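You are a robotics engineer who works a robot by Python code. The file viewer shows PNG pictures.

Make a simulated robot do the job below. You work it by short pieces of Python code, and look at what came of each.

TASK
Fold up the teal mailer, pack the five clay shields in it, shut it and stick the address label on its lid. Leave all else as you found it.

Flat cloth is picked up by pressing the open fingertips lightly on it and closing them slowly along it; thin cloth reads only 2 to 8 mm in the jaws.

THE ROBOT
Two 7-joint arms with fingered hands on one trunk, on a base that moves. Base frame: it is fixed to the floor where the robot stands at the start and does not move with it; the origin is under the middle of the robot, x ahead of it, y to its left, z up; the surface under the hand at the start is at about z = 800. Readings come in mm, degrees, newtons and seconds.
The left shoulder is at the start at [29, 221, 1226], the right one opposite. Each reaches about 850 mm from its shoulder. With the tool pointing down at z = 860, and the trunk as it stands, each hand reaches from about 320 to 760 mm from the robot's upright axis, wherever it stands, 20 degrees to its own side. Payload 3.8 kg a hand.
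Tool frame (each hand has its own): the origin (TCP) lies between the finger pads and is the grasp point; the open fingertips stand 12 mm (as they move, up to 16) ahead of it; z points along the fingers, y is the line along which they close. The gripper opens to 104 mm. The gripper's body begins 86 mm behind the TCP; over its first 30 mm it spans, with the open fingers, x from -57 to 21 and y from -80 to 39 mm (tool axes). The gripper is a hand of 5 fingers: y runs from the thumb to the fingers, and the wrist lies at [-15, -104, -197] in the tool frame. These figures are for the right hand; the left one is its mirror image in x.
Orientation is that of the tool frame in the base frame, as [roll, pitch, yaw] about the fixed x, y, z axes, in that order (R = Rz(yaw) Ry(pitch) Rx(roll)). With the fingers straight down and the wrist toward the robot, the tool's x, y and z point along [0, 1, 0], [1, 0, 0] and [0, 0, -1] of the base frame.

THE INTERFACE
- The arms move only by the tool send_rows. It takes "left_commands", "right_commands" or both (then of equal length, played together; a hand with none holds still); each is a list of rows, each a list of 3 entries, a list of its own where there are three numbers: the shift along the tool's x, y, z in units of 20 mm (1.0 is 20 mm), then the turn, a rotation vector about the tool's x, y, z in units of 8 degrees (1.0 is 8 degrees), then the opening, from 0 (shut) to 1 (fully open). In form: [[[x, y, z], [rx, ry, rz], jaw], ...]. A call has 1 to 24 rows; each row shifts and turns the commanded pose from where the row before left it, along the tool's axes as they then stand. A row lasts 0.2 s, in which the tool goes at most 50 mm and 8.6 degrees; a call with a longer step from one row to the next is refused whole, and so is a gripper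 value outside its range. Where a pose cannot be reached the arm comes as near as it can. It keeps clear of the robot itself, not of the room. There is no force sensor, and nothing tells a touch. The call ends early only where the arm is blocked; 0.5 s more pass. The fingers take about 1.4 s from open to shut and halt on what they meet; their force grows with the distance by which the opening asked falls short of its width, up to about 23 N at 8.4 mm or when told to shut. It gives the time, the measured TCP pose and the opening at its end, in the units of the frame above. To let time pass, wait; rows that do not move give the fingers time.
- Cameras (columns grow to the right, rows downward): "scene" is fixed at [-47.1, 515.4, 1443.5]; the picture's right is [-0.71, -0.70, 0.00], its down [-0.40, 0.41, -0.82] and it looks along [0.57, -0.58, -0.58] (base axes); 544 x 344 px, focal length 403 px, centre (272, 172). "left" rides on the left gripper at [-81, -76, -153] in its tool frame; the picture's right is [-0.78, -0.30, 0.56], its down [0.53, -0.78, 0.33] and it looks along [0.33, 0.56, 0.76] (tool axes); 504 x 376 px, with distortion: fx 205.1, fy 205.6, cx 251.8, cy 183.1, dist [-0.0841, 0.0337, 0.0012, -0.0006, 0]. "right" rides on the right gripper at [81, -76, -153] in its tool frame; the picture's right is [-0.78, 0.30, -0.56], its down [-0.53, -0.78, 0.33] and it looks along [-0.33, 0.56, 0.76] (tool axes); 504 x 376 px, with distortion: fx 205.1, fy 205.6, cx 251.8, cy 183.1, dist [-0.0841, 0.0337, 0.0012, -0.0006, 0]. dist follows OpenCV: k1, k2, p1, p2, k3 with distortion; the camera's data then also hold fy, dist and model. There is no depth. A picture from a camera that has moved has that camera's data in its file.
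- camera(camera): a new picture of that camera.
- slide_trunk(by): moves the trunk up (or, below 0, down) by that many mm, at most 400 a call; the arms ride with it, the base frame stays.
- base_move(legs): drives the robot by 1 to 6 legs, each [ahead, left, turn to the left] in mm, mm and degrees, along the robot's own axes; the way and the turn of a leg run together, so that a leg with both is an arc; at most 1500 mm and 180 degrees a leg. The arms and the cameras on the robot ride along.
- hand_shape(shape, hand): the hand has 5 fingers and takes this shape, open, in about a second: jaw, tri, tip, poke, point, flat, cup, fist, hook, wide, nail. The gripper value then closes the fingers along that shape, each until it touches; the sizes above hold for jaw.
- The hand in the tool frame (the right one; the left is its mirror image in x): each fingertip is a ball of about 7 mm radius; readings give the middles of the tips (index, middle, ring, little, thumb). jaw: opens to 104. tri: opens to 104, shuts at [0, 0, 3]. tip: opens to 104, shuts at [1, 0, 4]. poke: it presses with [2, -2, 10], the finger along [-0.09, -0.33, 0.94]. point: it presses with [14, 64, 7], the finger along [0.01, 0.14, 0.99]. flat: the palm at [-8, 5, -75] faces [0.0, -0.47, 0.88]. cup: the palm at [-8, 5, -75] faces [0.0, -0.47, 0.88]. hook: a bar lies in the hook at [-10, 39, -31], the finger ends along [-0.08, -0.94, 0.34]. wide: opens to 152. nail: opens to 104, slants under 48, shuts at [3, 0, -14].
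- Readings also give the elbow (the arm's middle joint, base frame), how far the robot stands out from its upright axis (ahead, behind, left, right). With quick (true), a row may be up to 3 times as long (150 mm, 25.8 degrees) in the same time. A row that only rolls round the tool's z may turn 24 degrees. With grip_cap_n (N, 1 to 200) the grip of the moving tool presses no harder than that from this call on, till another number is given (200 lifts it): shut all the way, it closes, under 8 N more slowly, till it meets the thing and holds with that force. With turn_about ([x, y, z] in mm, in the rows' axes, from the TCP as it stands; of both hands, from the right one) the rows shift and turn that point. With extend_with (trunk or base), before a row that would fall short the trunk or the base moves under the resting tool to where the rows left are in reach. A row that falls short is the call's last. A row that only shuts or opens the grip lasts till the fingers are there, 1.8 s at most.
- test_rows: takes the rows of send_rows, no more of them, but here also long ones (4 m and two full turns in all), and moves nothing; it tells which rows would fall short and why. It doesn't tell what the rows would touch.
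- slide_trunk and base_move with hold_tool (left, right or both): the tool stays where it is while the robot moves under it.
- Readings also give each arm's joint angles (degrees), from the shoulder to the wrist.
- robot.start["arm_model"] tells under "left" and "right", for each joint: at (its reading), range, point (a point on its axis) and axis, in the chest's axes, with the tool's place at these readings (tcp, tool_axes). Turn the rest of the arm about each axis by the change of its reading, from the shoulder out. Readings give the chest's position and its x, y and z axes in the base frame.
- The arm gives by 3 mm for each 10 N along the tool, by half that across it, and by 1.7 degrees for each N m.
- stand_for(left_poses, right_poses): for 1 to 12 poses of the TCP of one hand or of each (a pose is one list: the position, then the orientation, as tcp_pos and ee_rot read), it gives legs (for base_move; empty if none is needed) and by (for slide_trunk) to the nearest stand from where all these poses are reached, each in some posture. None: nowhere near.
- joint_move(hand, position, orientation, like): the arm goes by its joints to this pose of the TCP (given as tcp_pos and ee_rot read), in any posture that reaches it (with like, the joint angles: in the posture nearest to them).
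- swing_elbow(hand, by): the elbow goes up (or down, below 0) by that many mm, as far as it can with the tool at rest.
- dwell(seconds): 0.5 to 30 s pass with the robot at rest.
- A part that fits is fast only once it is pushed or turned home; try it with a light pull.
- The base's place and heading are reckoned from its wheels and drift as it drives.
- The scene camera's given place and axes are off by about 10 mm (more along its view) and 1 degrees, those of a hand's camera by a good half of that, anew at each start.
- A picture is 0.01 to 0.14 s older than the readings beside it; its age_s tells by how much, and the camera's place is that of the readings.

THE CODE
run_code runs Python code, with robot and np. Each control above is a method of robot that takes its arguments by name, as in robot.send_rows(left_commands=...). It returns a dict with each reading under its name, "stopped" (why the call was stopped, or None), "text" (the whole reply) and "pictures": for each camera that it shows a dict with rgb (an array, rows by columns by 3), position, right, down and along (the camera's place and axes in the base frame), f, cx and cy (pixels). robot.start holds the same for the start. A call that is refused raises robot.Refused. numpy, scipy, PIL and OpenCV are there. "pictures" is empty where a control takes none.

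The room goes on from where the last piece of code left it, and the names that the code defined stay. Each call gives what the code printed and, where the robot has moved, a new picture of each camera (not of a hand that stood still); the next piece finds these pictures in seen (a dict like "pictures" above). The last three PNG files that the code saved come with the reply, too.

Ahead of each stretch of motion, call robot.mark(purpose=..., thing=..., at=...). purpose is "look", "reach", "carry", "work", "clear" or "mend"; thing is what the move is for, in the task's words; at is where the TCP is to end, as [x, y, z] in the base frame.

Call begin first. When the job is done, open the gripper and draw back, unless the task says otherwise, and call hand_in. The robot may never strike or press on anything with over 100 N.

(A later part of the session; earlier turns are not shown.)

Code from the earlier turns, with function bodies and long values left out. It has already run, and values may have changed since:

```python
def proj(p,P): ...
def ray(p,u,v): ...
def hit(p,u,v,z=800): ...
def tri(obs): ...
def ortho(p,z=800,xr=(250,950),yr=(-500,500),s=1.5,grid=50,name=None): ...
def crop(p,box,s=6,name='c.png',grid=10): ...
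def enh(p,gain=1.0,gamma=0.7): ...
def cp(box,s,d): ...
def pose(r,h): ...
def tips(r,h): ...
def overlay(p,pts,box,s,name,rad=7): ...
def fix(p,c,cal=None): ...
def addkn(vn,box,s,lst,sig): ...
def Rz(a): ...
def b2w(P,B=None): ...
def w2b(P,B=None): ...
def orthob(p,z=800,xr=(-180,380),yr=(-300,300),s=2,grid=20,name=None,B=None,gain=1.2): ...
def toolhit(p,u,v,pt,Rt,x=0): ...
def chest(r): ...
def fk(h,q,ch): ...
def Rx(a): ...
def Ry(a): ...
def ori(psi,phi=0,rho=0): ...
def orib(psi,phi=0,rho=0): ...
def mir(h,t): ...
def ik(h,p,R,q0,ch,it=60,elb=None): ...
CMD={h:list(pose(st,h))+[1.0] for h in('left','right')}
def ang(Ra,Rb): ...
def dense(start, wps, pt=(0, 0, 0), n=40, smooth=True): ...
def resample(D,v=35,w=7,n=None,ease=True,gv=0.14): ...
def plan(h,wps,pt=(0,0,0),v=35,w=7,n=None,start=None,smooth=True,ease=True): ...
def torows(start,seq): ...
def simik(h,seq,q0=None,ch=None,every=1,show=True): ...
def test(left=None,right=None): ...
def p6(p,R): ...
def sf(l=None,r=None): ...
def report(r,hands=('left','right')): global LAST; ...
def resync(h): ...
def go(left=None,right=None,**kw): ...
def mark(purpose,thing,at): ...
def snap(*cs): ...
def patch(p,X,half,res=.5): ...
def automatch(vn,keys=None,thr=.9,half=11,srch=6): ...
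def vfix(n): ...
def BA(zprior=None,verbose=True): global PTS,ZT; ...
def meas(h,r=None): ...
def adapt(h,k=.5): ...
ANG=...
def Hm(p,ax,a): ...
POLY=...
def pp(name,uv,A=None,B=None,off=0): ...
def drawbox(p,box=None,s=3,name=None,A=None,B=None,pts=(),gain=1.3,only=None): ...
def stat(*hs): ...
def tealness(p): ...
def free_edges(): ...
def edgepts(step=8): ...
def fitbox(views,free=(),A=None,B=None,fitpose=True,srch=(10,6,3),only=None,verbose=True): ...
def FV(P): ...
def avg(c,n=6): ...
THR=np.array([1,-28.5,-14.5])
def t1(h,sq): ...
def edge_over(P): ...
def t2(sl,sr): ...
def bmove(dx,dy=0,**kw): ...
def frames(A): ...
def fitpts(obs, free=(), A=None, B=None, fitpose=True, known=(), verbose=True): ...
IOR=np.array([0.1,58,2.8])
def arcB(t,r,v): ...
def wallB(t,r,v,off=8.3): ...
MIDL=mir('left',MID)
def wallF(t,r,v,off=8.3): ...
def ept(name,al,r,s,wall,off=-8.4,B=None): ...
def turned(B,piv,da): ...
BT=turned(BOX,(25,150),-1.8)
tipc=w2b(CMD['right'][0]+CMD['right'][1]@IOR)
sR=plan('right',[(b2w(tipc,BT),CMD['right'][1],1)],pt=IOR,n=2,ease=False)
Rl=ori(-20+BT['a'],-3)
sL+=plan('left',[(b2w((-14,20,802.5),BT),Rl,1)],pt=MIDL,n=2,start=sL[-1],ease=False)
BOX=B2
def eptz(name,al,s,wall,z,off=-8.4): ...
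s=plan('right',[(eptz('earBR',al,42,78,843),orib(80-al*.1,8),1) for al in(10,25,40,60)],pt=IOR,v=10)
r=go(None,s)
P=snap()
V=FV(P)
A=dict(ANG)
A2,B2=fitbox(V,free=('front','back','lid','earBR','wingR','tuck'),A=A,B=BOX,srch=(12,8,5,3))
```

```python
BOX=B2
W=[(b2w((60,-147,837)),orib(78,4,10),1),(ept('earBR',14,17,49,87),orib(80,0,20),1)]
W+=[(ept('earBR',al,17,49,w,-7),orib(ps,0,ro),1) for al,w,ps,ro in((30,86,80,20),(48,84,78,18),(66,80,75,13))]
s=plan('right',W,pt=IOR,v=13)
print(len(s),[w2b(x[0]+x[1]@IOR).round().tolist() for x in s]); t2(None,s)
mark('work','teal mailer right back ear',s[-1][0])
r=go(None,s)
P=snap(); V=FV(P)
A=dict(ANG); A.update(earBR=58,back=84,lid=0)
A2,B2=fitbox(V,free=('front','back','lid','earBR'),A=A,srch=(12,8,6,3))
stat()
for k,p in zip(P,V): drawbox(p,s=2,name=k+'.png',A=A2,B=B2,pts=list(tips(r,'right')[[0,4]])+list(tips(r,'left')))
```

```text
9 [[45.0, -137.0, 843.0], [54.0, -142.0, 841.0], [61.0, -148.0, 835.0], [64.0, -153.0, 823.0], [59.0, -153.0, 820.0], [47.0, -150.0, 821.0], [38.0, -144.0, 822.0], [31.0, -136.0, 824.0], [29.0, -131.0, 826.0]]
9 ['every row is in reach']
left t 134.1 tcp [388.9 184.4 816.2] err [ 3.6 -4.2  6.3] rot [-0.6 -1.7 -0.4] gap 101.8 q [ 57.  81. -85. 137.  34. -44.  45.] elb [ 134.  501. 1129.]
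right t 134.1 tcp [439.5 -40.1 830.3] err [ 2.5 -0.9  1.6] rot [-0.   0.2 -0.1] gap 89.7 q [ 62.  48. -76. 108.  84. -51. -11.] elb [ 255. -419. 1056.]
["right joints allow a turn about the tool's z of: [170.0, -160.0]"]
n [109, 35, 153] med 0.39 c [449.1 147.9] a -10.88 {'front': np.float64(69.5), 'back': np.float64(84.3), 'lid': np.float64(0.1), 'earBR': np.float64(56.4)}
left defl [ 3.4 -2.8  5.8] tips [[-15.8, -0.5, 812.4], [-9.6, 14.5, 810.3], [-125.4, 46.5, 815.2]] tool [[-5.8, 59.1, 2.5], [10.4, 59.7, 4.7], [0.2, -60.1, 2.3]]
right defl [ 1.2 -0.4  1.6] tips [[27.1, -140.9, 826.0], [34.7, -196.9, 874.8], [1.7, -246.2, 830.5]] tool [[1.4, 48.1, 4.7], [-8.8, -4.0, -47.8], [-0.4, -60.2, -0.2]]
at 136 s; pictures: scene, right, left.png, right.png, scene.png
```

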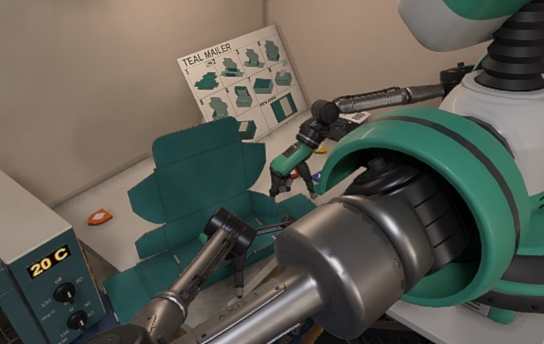

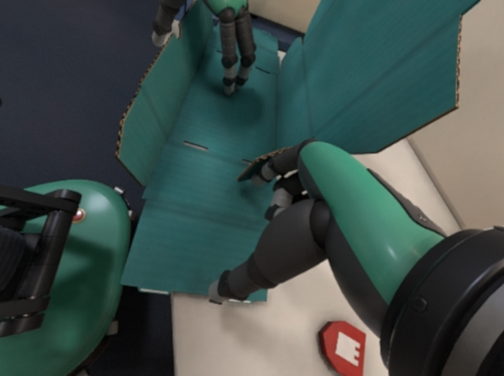

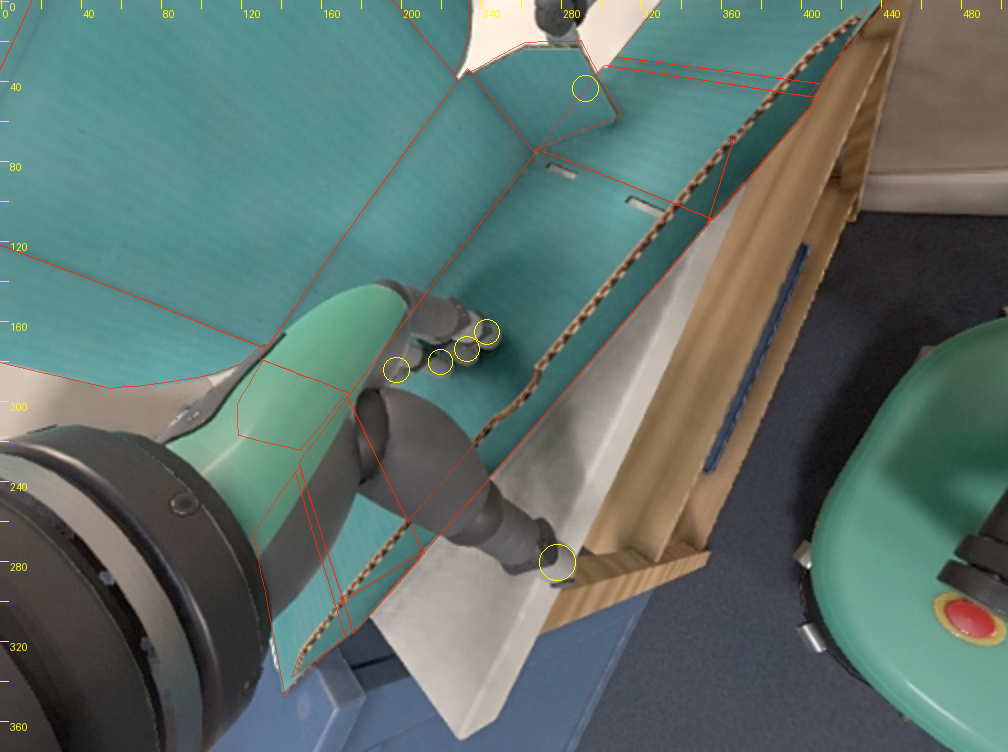

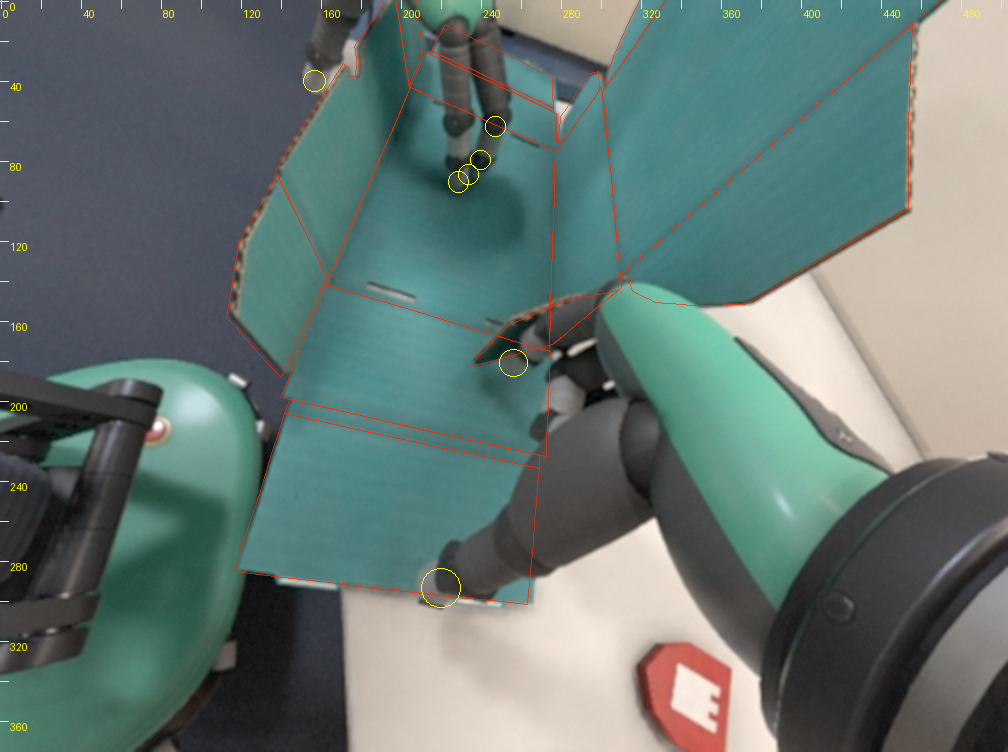

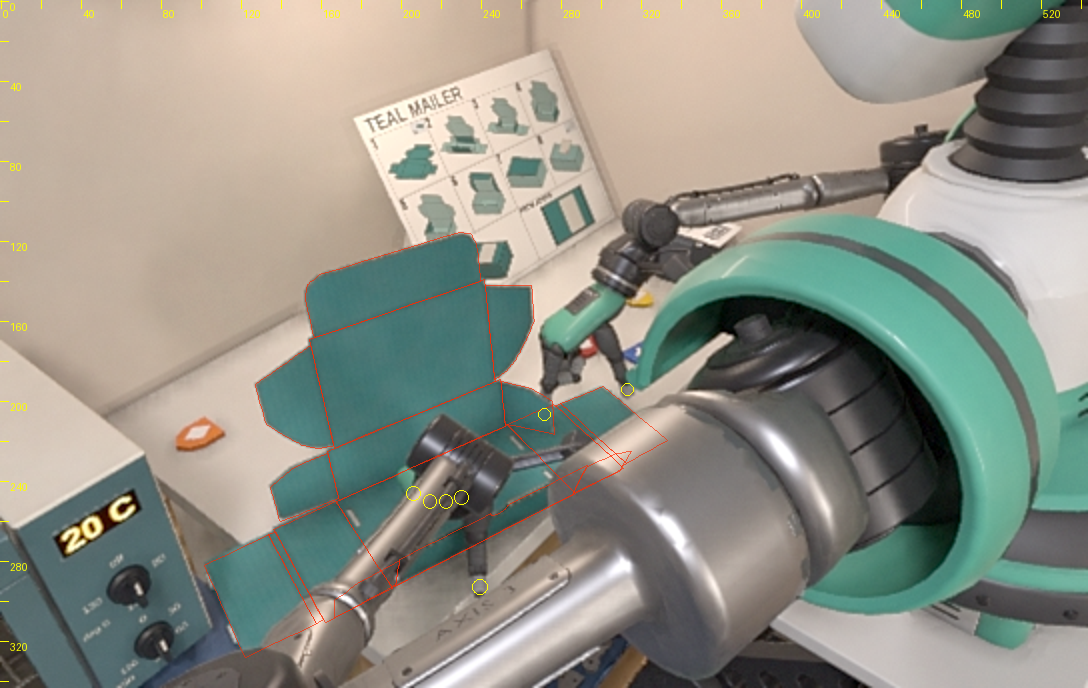

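```python
BOX=B2; ANG.update(A2)
IDF=np.array([1,48.5,4.5])
W=[(ept('earBR',al,18,50,w),orib(ps,0,ro),1) for al,w,ps,ro in((72,80,74,10),(90,75,70,5),(110,71,65,2),(128,68,61,0),(146,65,58,0))]
s1=plan('right',W,pt=IDF,v=14); s1+=[s1[-1]]
print(len(s1),[w2b(x[0]+x[1]@IDF).round().tolist() for x in s1]); t2(None,s1)
mark('work','teal mailer right back ear',s1[-1][0])
r=go(None,s1)
P=snap(); V=FV(P)
A=dict(ANG); A.update(earBR=140,back=68,lid=0)
A2,B2=fitbox(V,free=('front','back','lid'),A=A,srch=(12,8,6,3),only=[k for k in POLY if k!='earBR'])
stat()
for k,p in zip(P,V): drawbox(p,s=2,name=k+'.png',A=A2,B=B2,pts=list(tips(r,'right')[[0,4]])+list(tips(r,'left')))
```

```text
9 [[29.0, -135.0, 826.0], [25.0, -125.0, 829.0], [24.0, -115.0, 832.0], [24.0, -104.0, 834.0], [26.0, -93.0, 835.0], [31.0, -82.0, 835.0], [39.0, -73.0, 834.0], [43.0, -68.0, 833.0], [43.0, -68.0, 833.0]]
9 ['every row is in reach']
left t 140.7 tcp [387.5 186.4 815.7] err [ 2.2 -2.2  5.8] rot [-0.7 -1.8 -0.3] gap 101.6 q [ 57.  81. -85. 137.  34. -44.  45.] elb [ 133.  502. 1129.]
right t 140.7 tcp [447.1  35.9 839.2] err [ 0.9 -0.7  1.6] rot [0.4 0.1 0.2] gap 90.0 q [ 63.  35. -80. 115.  41. -61.  35.] elb [ 287. -366. 1035.]
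["right joints allow a turn about the tool's z of: [140.0, -190.0]"]
n [114, 36, 142] med 0.40 c [448.8 148.4] a -11.00 {'front': np.float64(69.3), 'back': np.float64(67.7), 'lid': np.float64(0.7)}
left defl [ 2.2 -2.4  5. ] tips [[-13.7, 1.8, 812.0], [-8.2, 18.0, 810.3], [-124.7, 45.6, 814.6]] tool [[-5.8, 59.1, 2.5], [11.3, 59.2, 4.3], [0.2, -60.1, 2.3]]
right defl [ 1.  -0.   0.7] tips [[45.6, -68.1, 835.1], [24.6, -118.7, 886.9], [-12.3, -161.7, 839.2]] tool [[-0.2, 49.9, 4.3], [-8.8, -4.0, -47.8], [-0.4, -60.2, -0.2]]
at 142 s; pictures: scene, right, left.png, right.png, scene.png
```

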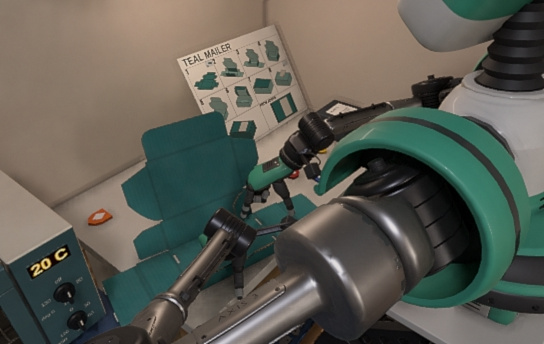

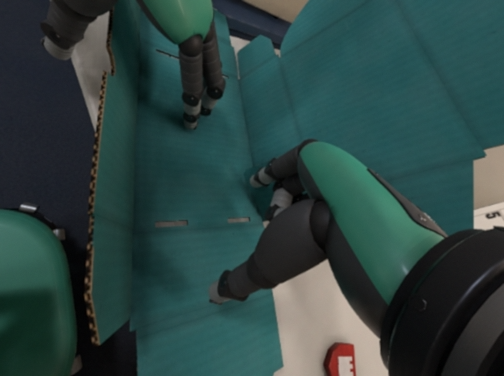

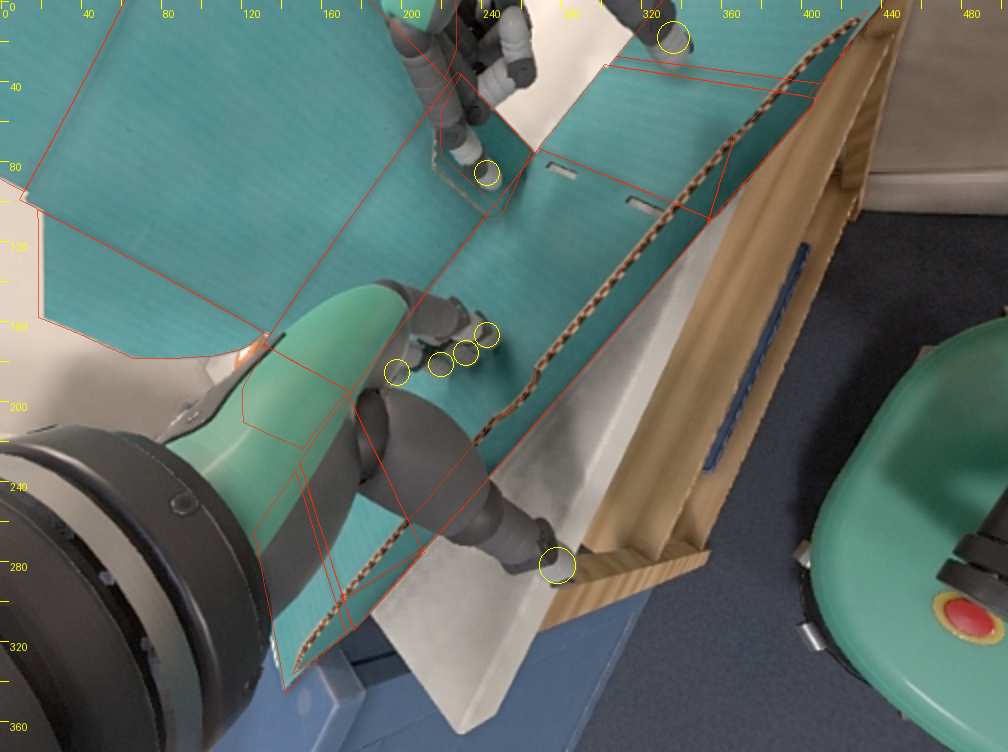

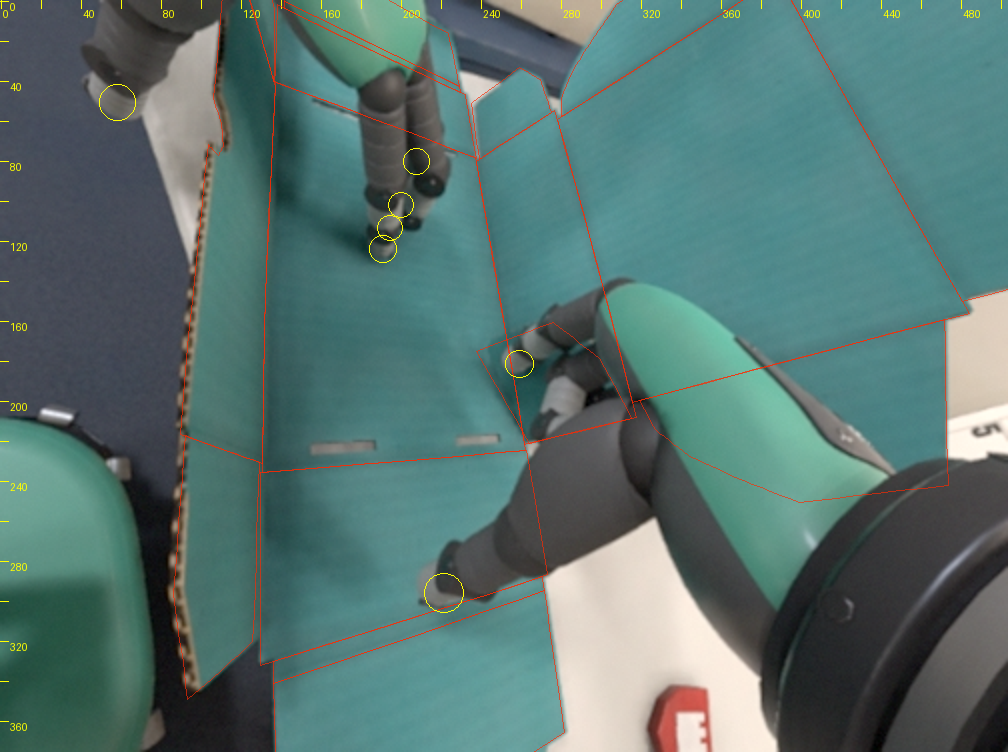

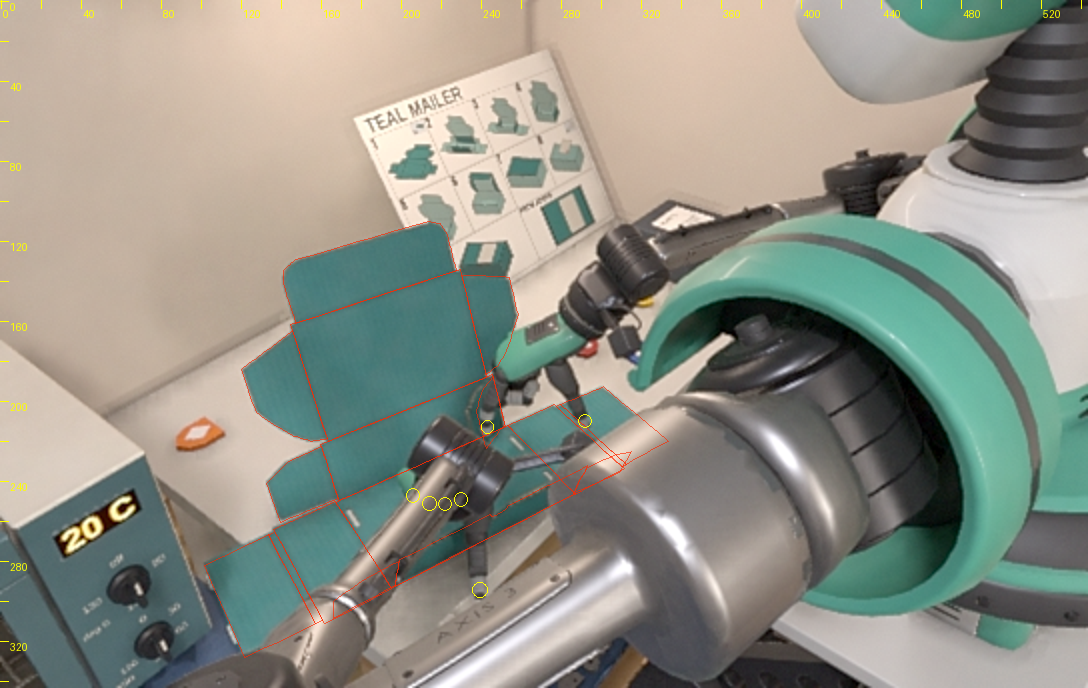

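```python
BOX=B2; ANG.update(A2); ANG.update(earBR=80,back=73)
W=[(b2w((33,-82,835)),orib(62,0),1),(b2w((21,-108,834)),orib(70,0),1),(b2w((6,-140,832)),orib(78,0),1),(b2w((-42,-180,828)),orib(88,0),1),(b2w((-86,-187,824)),orib(95,0),1),(b2w((-96,-170,821)),orib(95,0),1),(b2w((-86,-156,820)),orib(95,0),1)]
sR=plan('right',W,pt=IOR,v=24)
pl=CMD['left'][0]+CMD['left'][1]@MIDL; print(w2b(pl)); pl=b2w((-9,18,800.5))
sL=plan('left',[(pl,orib(-46,-3),1)],pt=MIDL,n=len(sR)-3); sL=[CMD['left']]*3+sL
t2(sL,sR); simik('right',sR,every=3)
mark('reach','teal mailer right front ear',sR[-1][0])
r=go(sL,sR)
P=snap(); V=FV(P)
A=dict(ANG); A.update(front=86)
A2,B2=fitbox(V,free=('front','back','lid','earFR'),A=A,srch=(12,8,6,3),only=[k for k in POLY if k!='earBR'])
stat()
for k,p in zip(P,V): drawbox(p,s=2,name=k+'.png',A=A2,B=B2,pts=list(tips(r,'right')[[0,4]])+list(tips(r,'left')))
```

```text
[-11.12179506  19.31264932 802.5       ]
11 ['every row is in reach']
0 [438.  28. 838.] q [ 63.  37. -80. 117.  42. -60.  33.] e0.0 elb [ 283. -374. 1036.] wr [ 381.  -60. 1035.]
3 [411. -33. 836.] q [ 64.  51. -82. 123.  59. -50.   9.] e0.0 elb [ 247. -433. 1066.] wr [ 379. -133. 1033.]
6 [362. -77. 831.] q [ 64.  63. -84. 130.  71. -45. -12.] e0.0 elb [ 206. -470. 1089.] wr [ 353. -182. 1028.]
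9 [319. -52. 823.] q [ 62.  60. -87. 133.  67. -46. -13.] e0.0 elb [ 212. -462. 1078.] wr [ 323. -157. 1020.]
10 [329. -46. 823.] q [ 63.  58. -86. 131.  68. -47. -13.] e0.0 elb [ 220. -456. 1074.] wr [ 333. -151. 1020.]
left t 145.7 tcp [404.7 209.2 814.7] err [ 2.1 -1.7  6.8] rot [-1.5 -1.9  0.7] gap 101.1 q [ 69.  82. -91. 126.  77. -34. -14.] elb [ 134.  505. 1139.]
right t 145.7 tcp [329.7 -46.7 823.7] err [ 1.1 -0.7  0.9] rot [ 0.1 -0.1 -0.2] gap 96.9 q [ 63.  59. -86. 132.  68. -47. -13.] elb [ 222. -456. 1074.]
["left joints allow a turn about the tool's z of: [180.0, -150.0]", "right joints allow a turn about the tool's z of: [100.0, -190.0]"]
n [109, 110, 153] med 0.41 c [449.1 148.2] a -10.92 {'front': np.float64(81.4), 'back': np.float64(67.0), 'lid': np.float64(-0.3), 'earFR': np.float64(-0.5)}
left defl [ 2.8 -1.5  7.1] tips [[-17.4, 5.2, 811.4], [-6.4, 17.7, 810.5], [-97.0, 94.2, 813.1]] tool [[-5.8, 59.1, 2.5], [10.8, 58.0, 3.6], [0.2, -60.1, 2.3]]
right defl [ 1.4 -0.1  0.9] tips [[-84.2, -157.3, 820.5], [-70.6, -217.6, 871.5], [-74.2, -274.2, 823.8]] tool [[-0.2, 57.1, 3.3], [-8.8, -4.0, -47.8], [-0.4, -60.2, -0.2]]
at 147 s; pictures: scene, right, left, left.png, right.png, scene.png
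```

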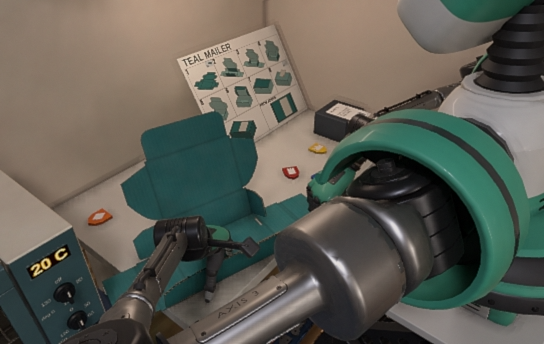

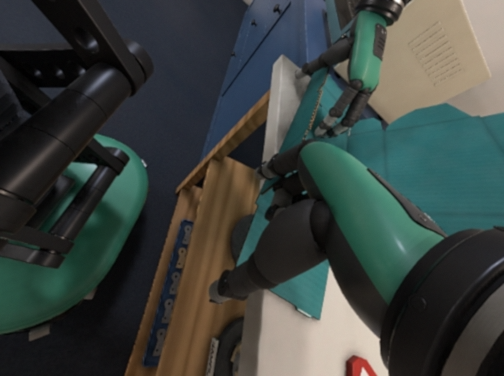

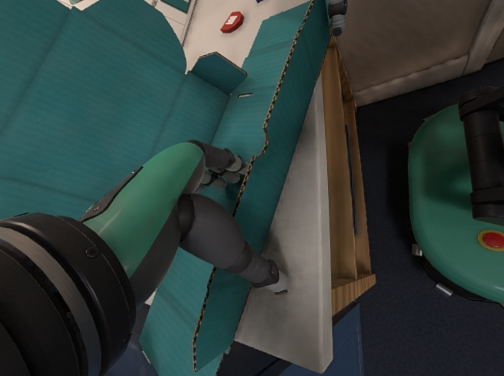

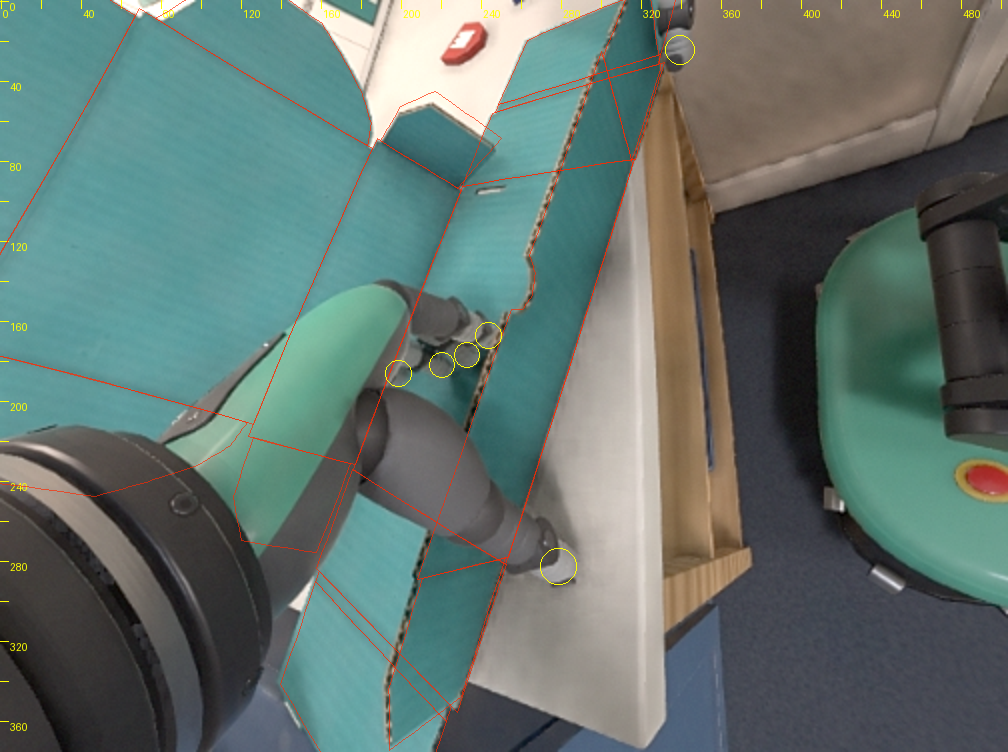

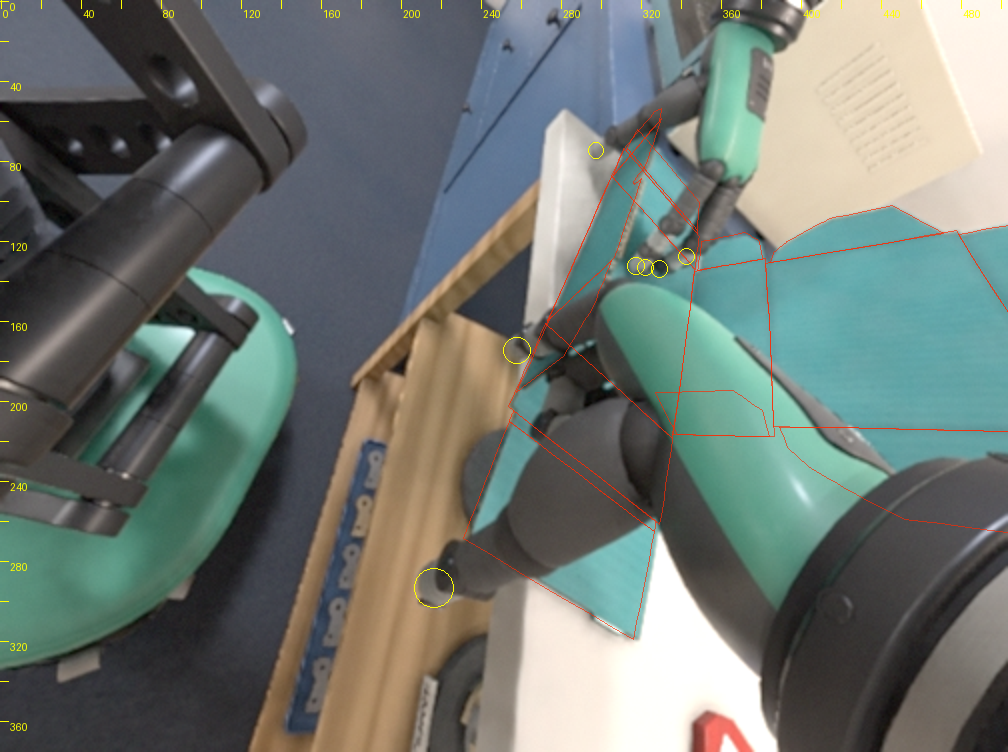

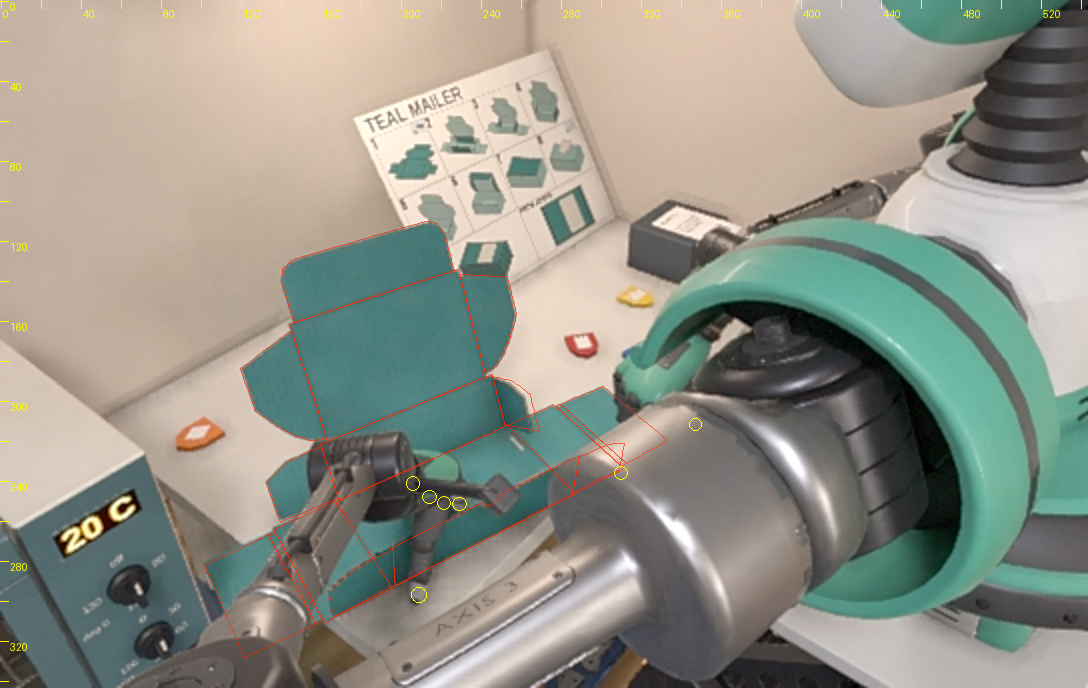

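```python
BOX=B2; ANG.update(A2); ANG.update(earBR=89)
def earwp(name,al,w,R,r=17,s=49,k=9.5):
    p=ept(name,al,r,s,w); n=ept(name,al,r,s,w,0)-p; n/=np.linalg.norm(n); y=R[:,1]
    return (p+k*(n@y)*y+1.5*n,R,1)
W=[earwp('earFR',al,w,orib(ps,0)) for al,w,ps in((0,83,95),(15,86,95),(32,86,95),(50,84,95),(70,82,96),(90,81,98),(110,80,100),(127,79,102),(141,79,104))]
s1=plan('right',W,pt=IOR,v=13); s1+=[s1[-1]]
print(len(s1),[w2b(x[0]+x[1]@IOR).round().tolist() for x in s1]); t2(None,s1)
mark('work','teal mailer right front ear',s1[-1][0])
r=go(None,s1)
P=snap(); V=FV(P)
A=dict(ANG); A.update(earFR=140,front=80)
A2,B2=fitbox(V,free=('front','back','lid'),A=A,srch=(12,8,6,3),only=[k for k in POLY if k not in('earBR','earFR')])
stat()
for k,p in zip(P,V): drawbox(p,s=2,name=k+'.png',A=A2,B=B2,pts=list(tips(r,'right')[[0,4]])+list(tips(r,'left')))
```

```text
13 [[-81.0, -155.0, 818.0], [-68.0, -154.0, 819.0], [-57.0, -151.0, 820.0], [-46.0, -144.0, 821.0], [-37.0, -136.0, 822.0], [-30.0, -126.0, 824.0], [-25.0, -115.0, 825.0], [-23.0, -104.0, 826.0], [-23.0, -92.0, 827.0], [-26.0, -80.0, 827.0], [-32.0, -69.0, 827.0], [-37.0, -64.0, 826.0], [-37.0, -64.0, 826.0]]
13 ['every row is in reach']
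left t 152.6 tcp [404.1 210.2 814.2] err [ 1.5 -0.7  6.3] rot [-1.5 -1.8  0.7] gap 101.2 q [ 69.  82. -91. 126.  78. -34. -15.] elb [ 132.  504. 1141.]
right t 152.6 tcp [404.6  33.2 828.8] err [ 0.3 -1.2  0.4] rot [ 0.1  0.1 -0.1] gap 98.4 q [ 68.  36. -84. 108.  81. -53. -28.] elb [ 299. -369. 1056.]
["right joints allow a turn about the tool's z of: [170.0, -160.0]"]
n [77, 78, 148] med 0.39 c [449.  147.5] a -10.73 {'front': np.float64(81.3), 'back': np.float64(66.1), 'lid': np.float64(0.8)}
left defl [ 2.  -0.3  7. ] tips [[-18.5, 6.3, 810.9], [-6.3, 17.6, 810.5], [-98.0, 95.3, 812.6]] tool [[-5.8, 59.1, 2.5], [10.8, 59.6, 3.1], [0.2, -60.1, 2.3]]
right defl [ 1.2 -0.3  0.5] tips [[-36.4, -63.7, 826.7], [-12.3, -123.1, 876.6], [-7.0, -179.6, 828.9]] tool [[0.2, 59.4, 2.2], [-8.8, -4.0, -47.8], [-0.4, -60.2, -0.2]]
at 153 s; pictures: scene, right, left, left.png, right.png, scene.png
```

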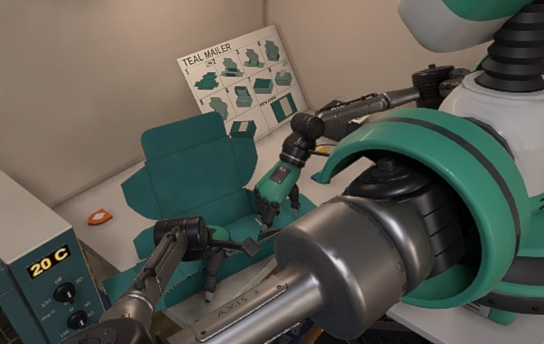

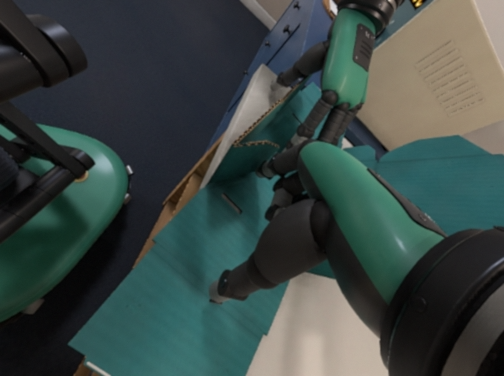

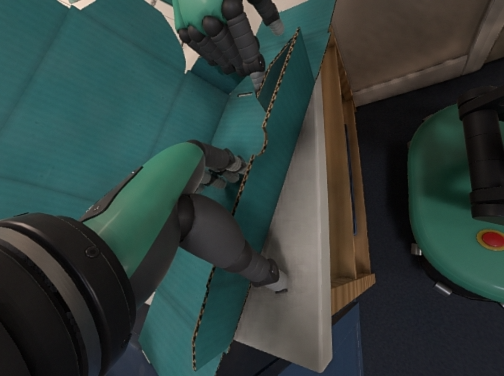

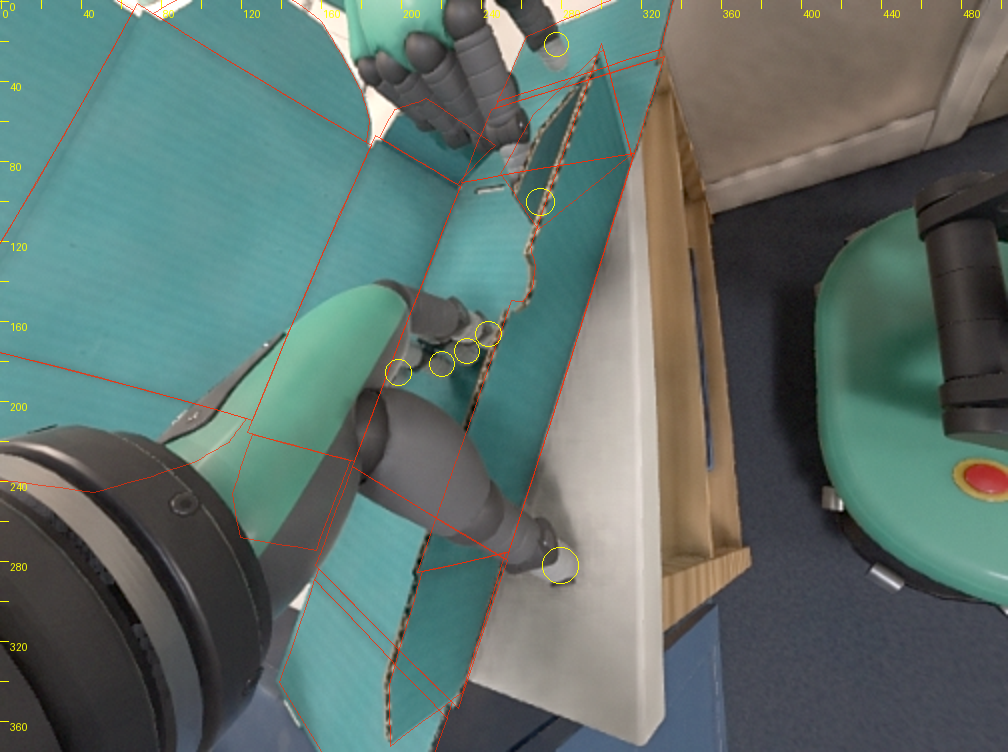

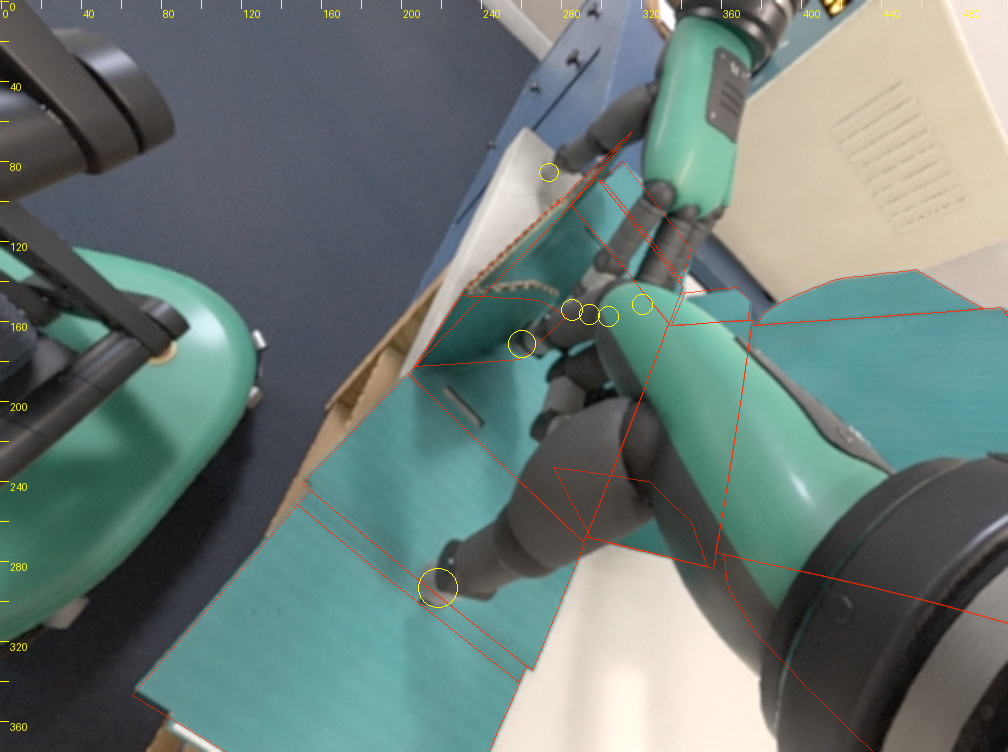

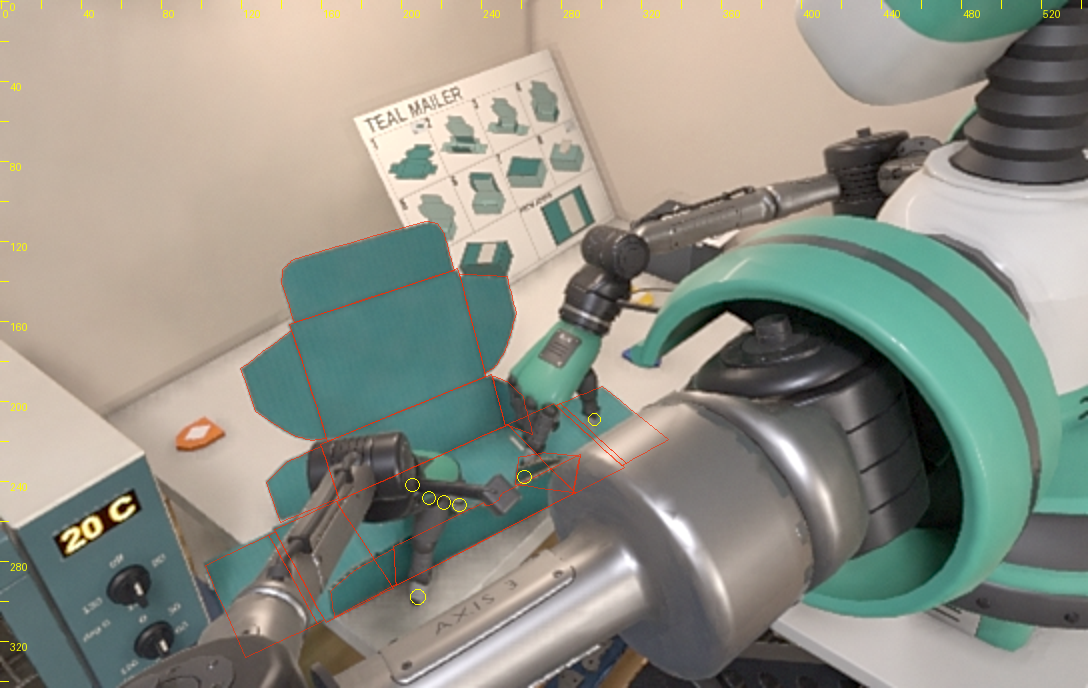

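```python
BOX=B2; ANG.update(A2); ANG.update(earFR=88)
a=plan('right',[(b2w((-24,-85,828)),orib(101,0),1),(b2w((-21,-110,829)),orib(98,1),1),(b2w((-24,-138,840)),orib(95,6),.95)],pt=IOR,v=20,ease=False)
b=plan('right',[(b2w((-45,-255,845)),orib(92,20),.55),(b2w((-53,-272,815)),orib(90,28),.42),(b2w((-53,-268,790)),orib(90,28),.42),(b2w((-53,-252,789)),orib(90,28),.42),(b2w((-53,-239,789)),orib(90,28),.42)],pt=THR,v=20,start=a[-1])
sR=a+b
pl=CMD['left'][0]+CMD['left'][1]@MIDL
sL=[CMD['left']]*4+plan('left',[(pl,orib(-53,-3),1)],pt=MIDL,n=5)
print(len(a),len(b)); t2(sL,sR); simik('right',sR,every=3)
mark('reach','teal mailer right side wall',sR[-1][0])
r=go(sL,sR)
P=snap(); V=FV(P)
A=dict(ANG); A.update(front=89)
A2,B2=fitbox(V,free=('front','back','lid','outR'),A=A,srch=(10,6,3),only=[k for k in POLY if k not in('earBR','earFR')])
stat()
for k,p in zip(P,V): drawbox(p,s=2,name=k+'.png',A=A2,B=B2,pts=list(tips(r,'right')[[0,4]])+list(tips(r,'left')))
```

```text
5 9
14 ['every row is in reach']
0 [410.  19. 830.] q [ 68.  39. -83. 110.  82. -52. -27.] e0.0 elb [ 290. -382. 1060.] wr [ 427.  -85. 1027.]
3 [401. -28. 832.] q [ 65.  51. -82. 117.  83. -47. -28.] e0.0 elb [ 250. -430. 1069.] wr [ 408. -144. 1023.]
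6 [377. -52. 840.] q [ 58.  63. -80. 124.  90. -35. -37.] e0.0 elb [ 200. -468. 1080.] wr [ 374. -197. 1009.]
9 [354. -77. 824.] q [ 42.  73. -73. 124. 124. -23. -78.] e0.0 elb [ 145. -491. 1085.] wr [ 337. -257.  956.]
12 [358. -55. 790.] q [ 38.  66. -74. 118. 127. -21. -86.] e0.0 elb [ 155. -476. 1053.] wr [ 338. -240.  915.]
13 [359. -46. 790.] q [ 40.  64. -76. 118. 125. -20. -83.] e0.0 elb [ 161. -472. 1050.] wr [ 340. -231.  915.]
left t 156.0 tcp [410.8 213.8 814.8] err [ 2.9 -1.6  6.9] rot [-1.5 -1.7  0.4] gap 94.8 q [ 69.  81. -90. 122.  89. -36. -30.] elb [ 140.  505. 1140.]
right t 156.0 tcp [358.  -45.2 790.8] err [-1.4  1.1  1.2] rot [-0.3 -0.1  0. ] gap 43.8 q [ 40.  64. -76. 118. 123. -20. -81.] elb [ 162. -472. 1048.]
["left joints allow a turn about the tool's z of: [170.0, -160.0]", "right joints allow a turn about the tool's z of: [70.0, -240.0]"]
n [99, 133, 140] med 0.36 c [449.4 147.7] a -10.82 {'front': np.float64(87.4), 'back': np.float64(63.2), 'lid': np.float64(2.7), 'outR': np.float64(0.2)}
left defl [ 2.9 -0.6  7.2] tips [[-18.6, 7.7, 811.3], [-4.5, 17.2, 811.3], [-86.3, 104.3, 815.0]] tool [[-5.8, 59.1, 2.5], [11.1, 60.1, 2.7], [-0.8, -58.8, 0.7]]
right defl [-1.5  0.9  1.2] tips [[-54.9, -187.0, 817.8], [-44.4, -231.8, 830.4], [-55.1, -239.5, 790.7]] tool [[1.2, 29.6, -15.0], [-9.3, -4.3, -46.9], [1.6, -29.5, -15.4]]
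at 158 s; pictures: scene, right, left, left.png, right.png, scene.png
```

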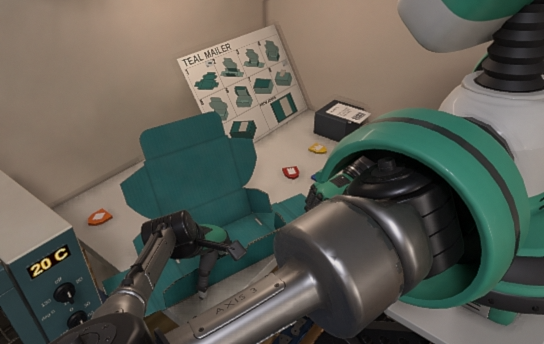

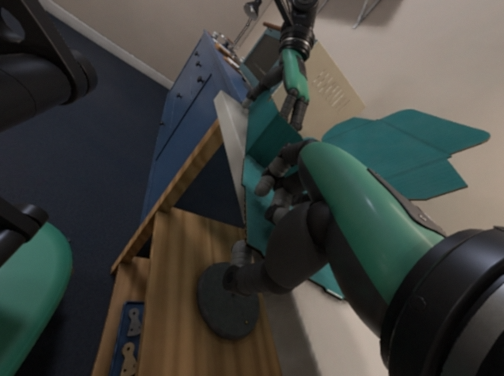

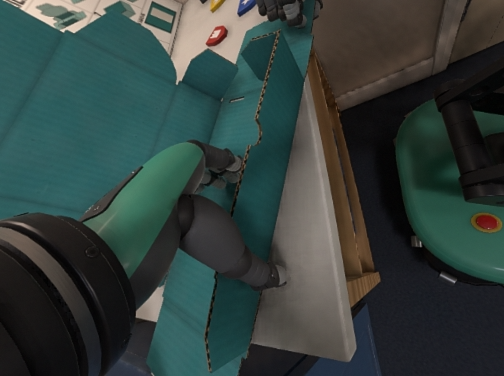

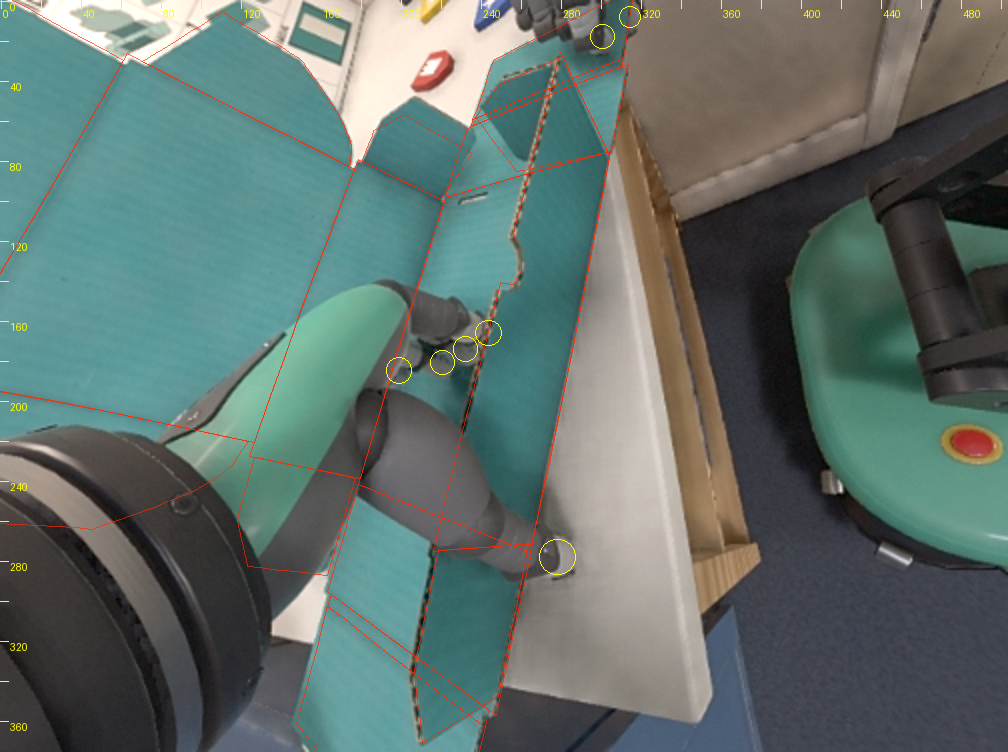

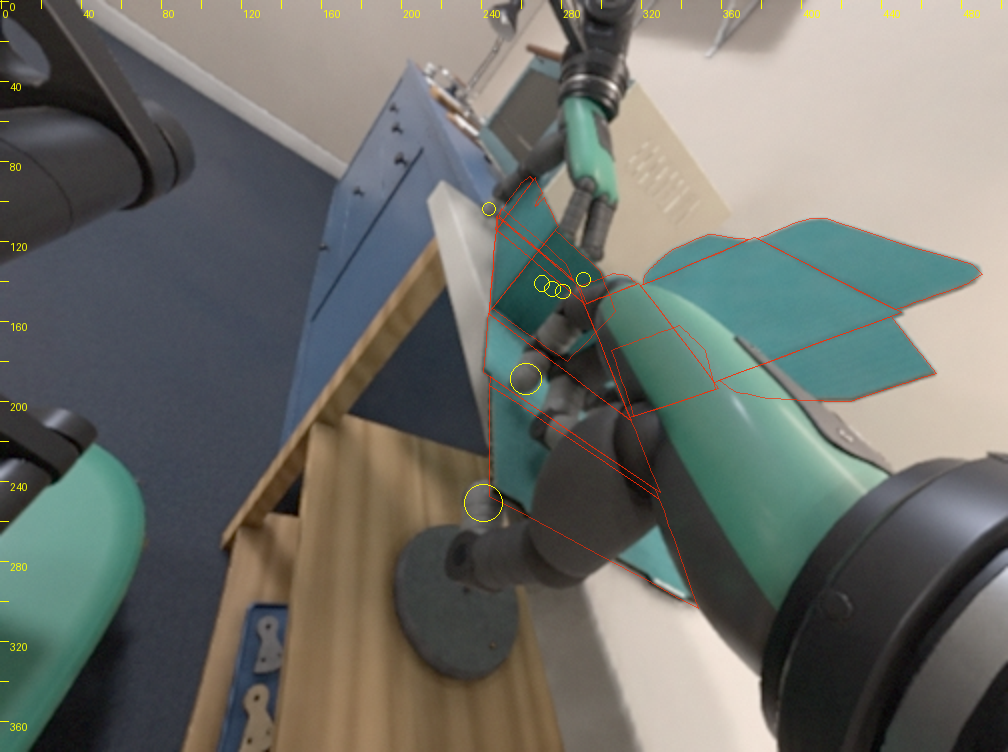

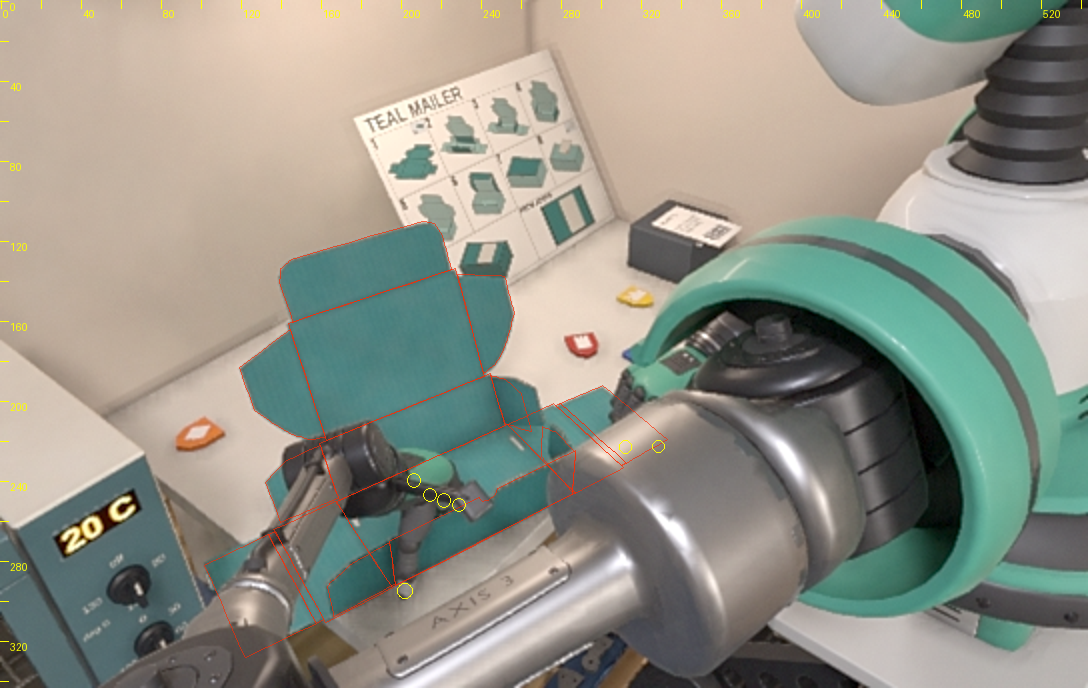

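```python
BOX=B2; ANG.update(A2); ANG.update(earFR=82,earBR=80)
def sidept(sd,be,gt,gi,u,d,off=-8.4,B=None):
    A=dict(ANG); A['out'+sd]=be; A['top'+sd]=gt; A['in'+sd]=gi
    return pp('in'+sd,(u,(-1 if sd=='R' else 1)*(183+d)),A,B,off)
R28=orib(90,28)
W=[(sidept('R',be,g/2,g/2,u,d),R28,.42) for be,g,u,d in((2,3,-53,56),(12,10,-50,55),(28,14,-42,54),(46,14,-34,53),(64,14,-28,52),(80,14,-24,52),(91,16,-22,52),(92,32,-20,52),(92,48,-20,52))]
s=plan('right',W,pt=THR,v=17)
print(len(s),[w2b(x[0]+x[1]@THR).round().tolist() for x in s]); t2(None,s)
mark('work','teal mailer right side wall',s[-1][0])
r=go(None,s)
P=snap(); V=FV(P)
A=dict(ANG); A.update(outR=92,topR=22,inR=22,earFR=90,earBR=92)
A2,B2=fitbox(V,free=('front','back','lid'),A=A,srch=(10,6,3),only=[k for k in POLY if k not in('earBR','earFR','outR','topR','inR')])
stat()
for k,p in zip(P,V): drawbox(p,s=2,name=k+'.png',A=A2,B=B2,pts=list(tips(r,'right')[[0,4]])+list(tips(r,'left')))
```

```text
17 [[-53.0, -239.0, 797.0], [-52.0, -239.0, 813.0], [-50.0, -236.0, 829.0], [-48.0, -231.0, 845.0], [-44.0, -224.0, 859.0], [-41.0, -216.0, 873.0], [-37.0, -206.0, 885.0], [-34.0, -195.0, 896.0], [-32.0, -182.0, 906.0], [-29.0, -168.0, 914.0], [-27.0, -154.0, 921.0], [-25.0, -138.0, 926.0], [-24.0, -122.0, 928.0], [-23.0, -106.0, 929.0], [-21.0, -90.0, 927.0], [-20.0, -75.0, 920.0], [-20.0, -69.0, 916.0]]
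17 ['every row is in reach']
left t 163.7 tcp [410.8 213.7 815.6] err [ 2.9 -1.7  7.7] rot [-1.6 -1.7  0.4] gap 91.2 q [ 69.  81. -90. 122.  89. -36. -30.] elb [ 143.  507. 1136.]
right t 163.7 tcp [424.3 115.3 917.9] err [0.4 0.1 1.7] rot [-0.3 -0.1  0.1] gap 44.0 q [ 72.  38. -87. 114.  76. -22.  -9.] elb [ 300. -377. 1071.]
["right joints allow a turn about the tool's z of: [0.0, 0.0]"]
n [58, 68, 113] med 0.25 c [449.4 148. ] a -10.93 {'front': np.float64(88.2), 'back': np.float64(60.9), 'lid': np.float64(6.0)}
left defl [ 2.9 -1.   7.6] tips [[-18.9, 7.3, 812.2], [-5.4, 18.3, 811.2], [-84.7, 100.4, 814.2]] tool [[-5.8, 59.1, 2.5], [11.6, 58.6, 3.7], [-1.2, -54.8, 2.1]]
right defl [0.3 0.6 1.7] tips [[-19.9, -17.3, 944.9], [-9.4, -62.1, 957.5], [-20.1, -69.8, 917.8]] tool [[1.2, 29.6, -15.0], [-9.3, -4.3, -46.9], [1.6, -29.5, -15.4]]
at 165 s; pictures: scene, right, left.png, right.png, scene.png
```

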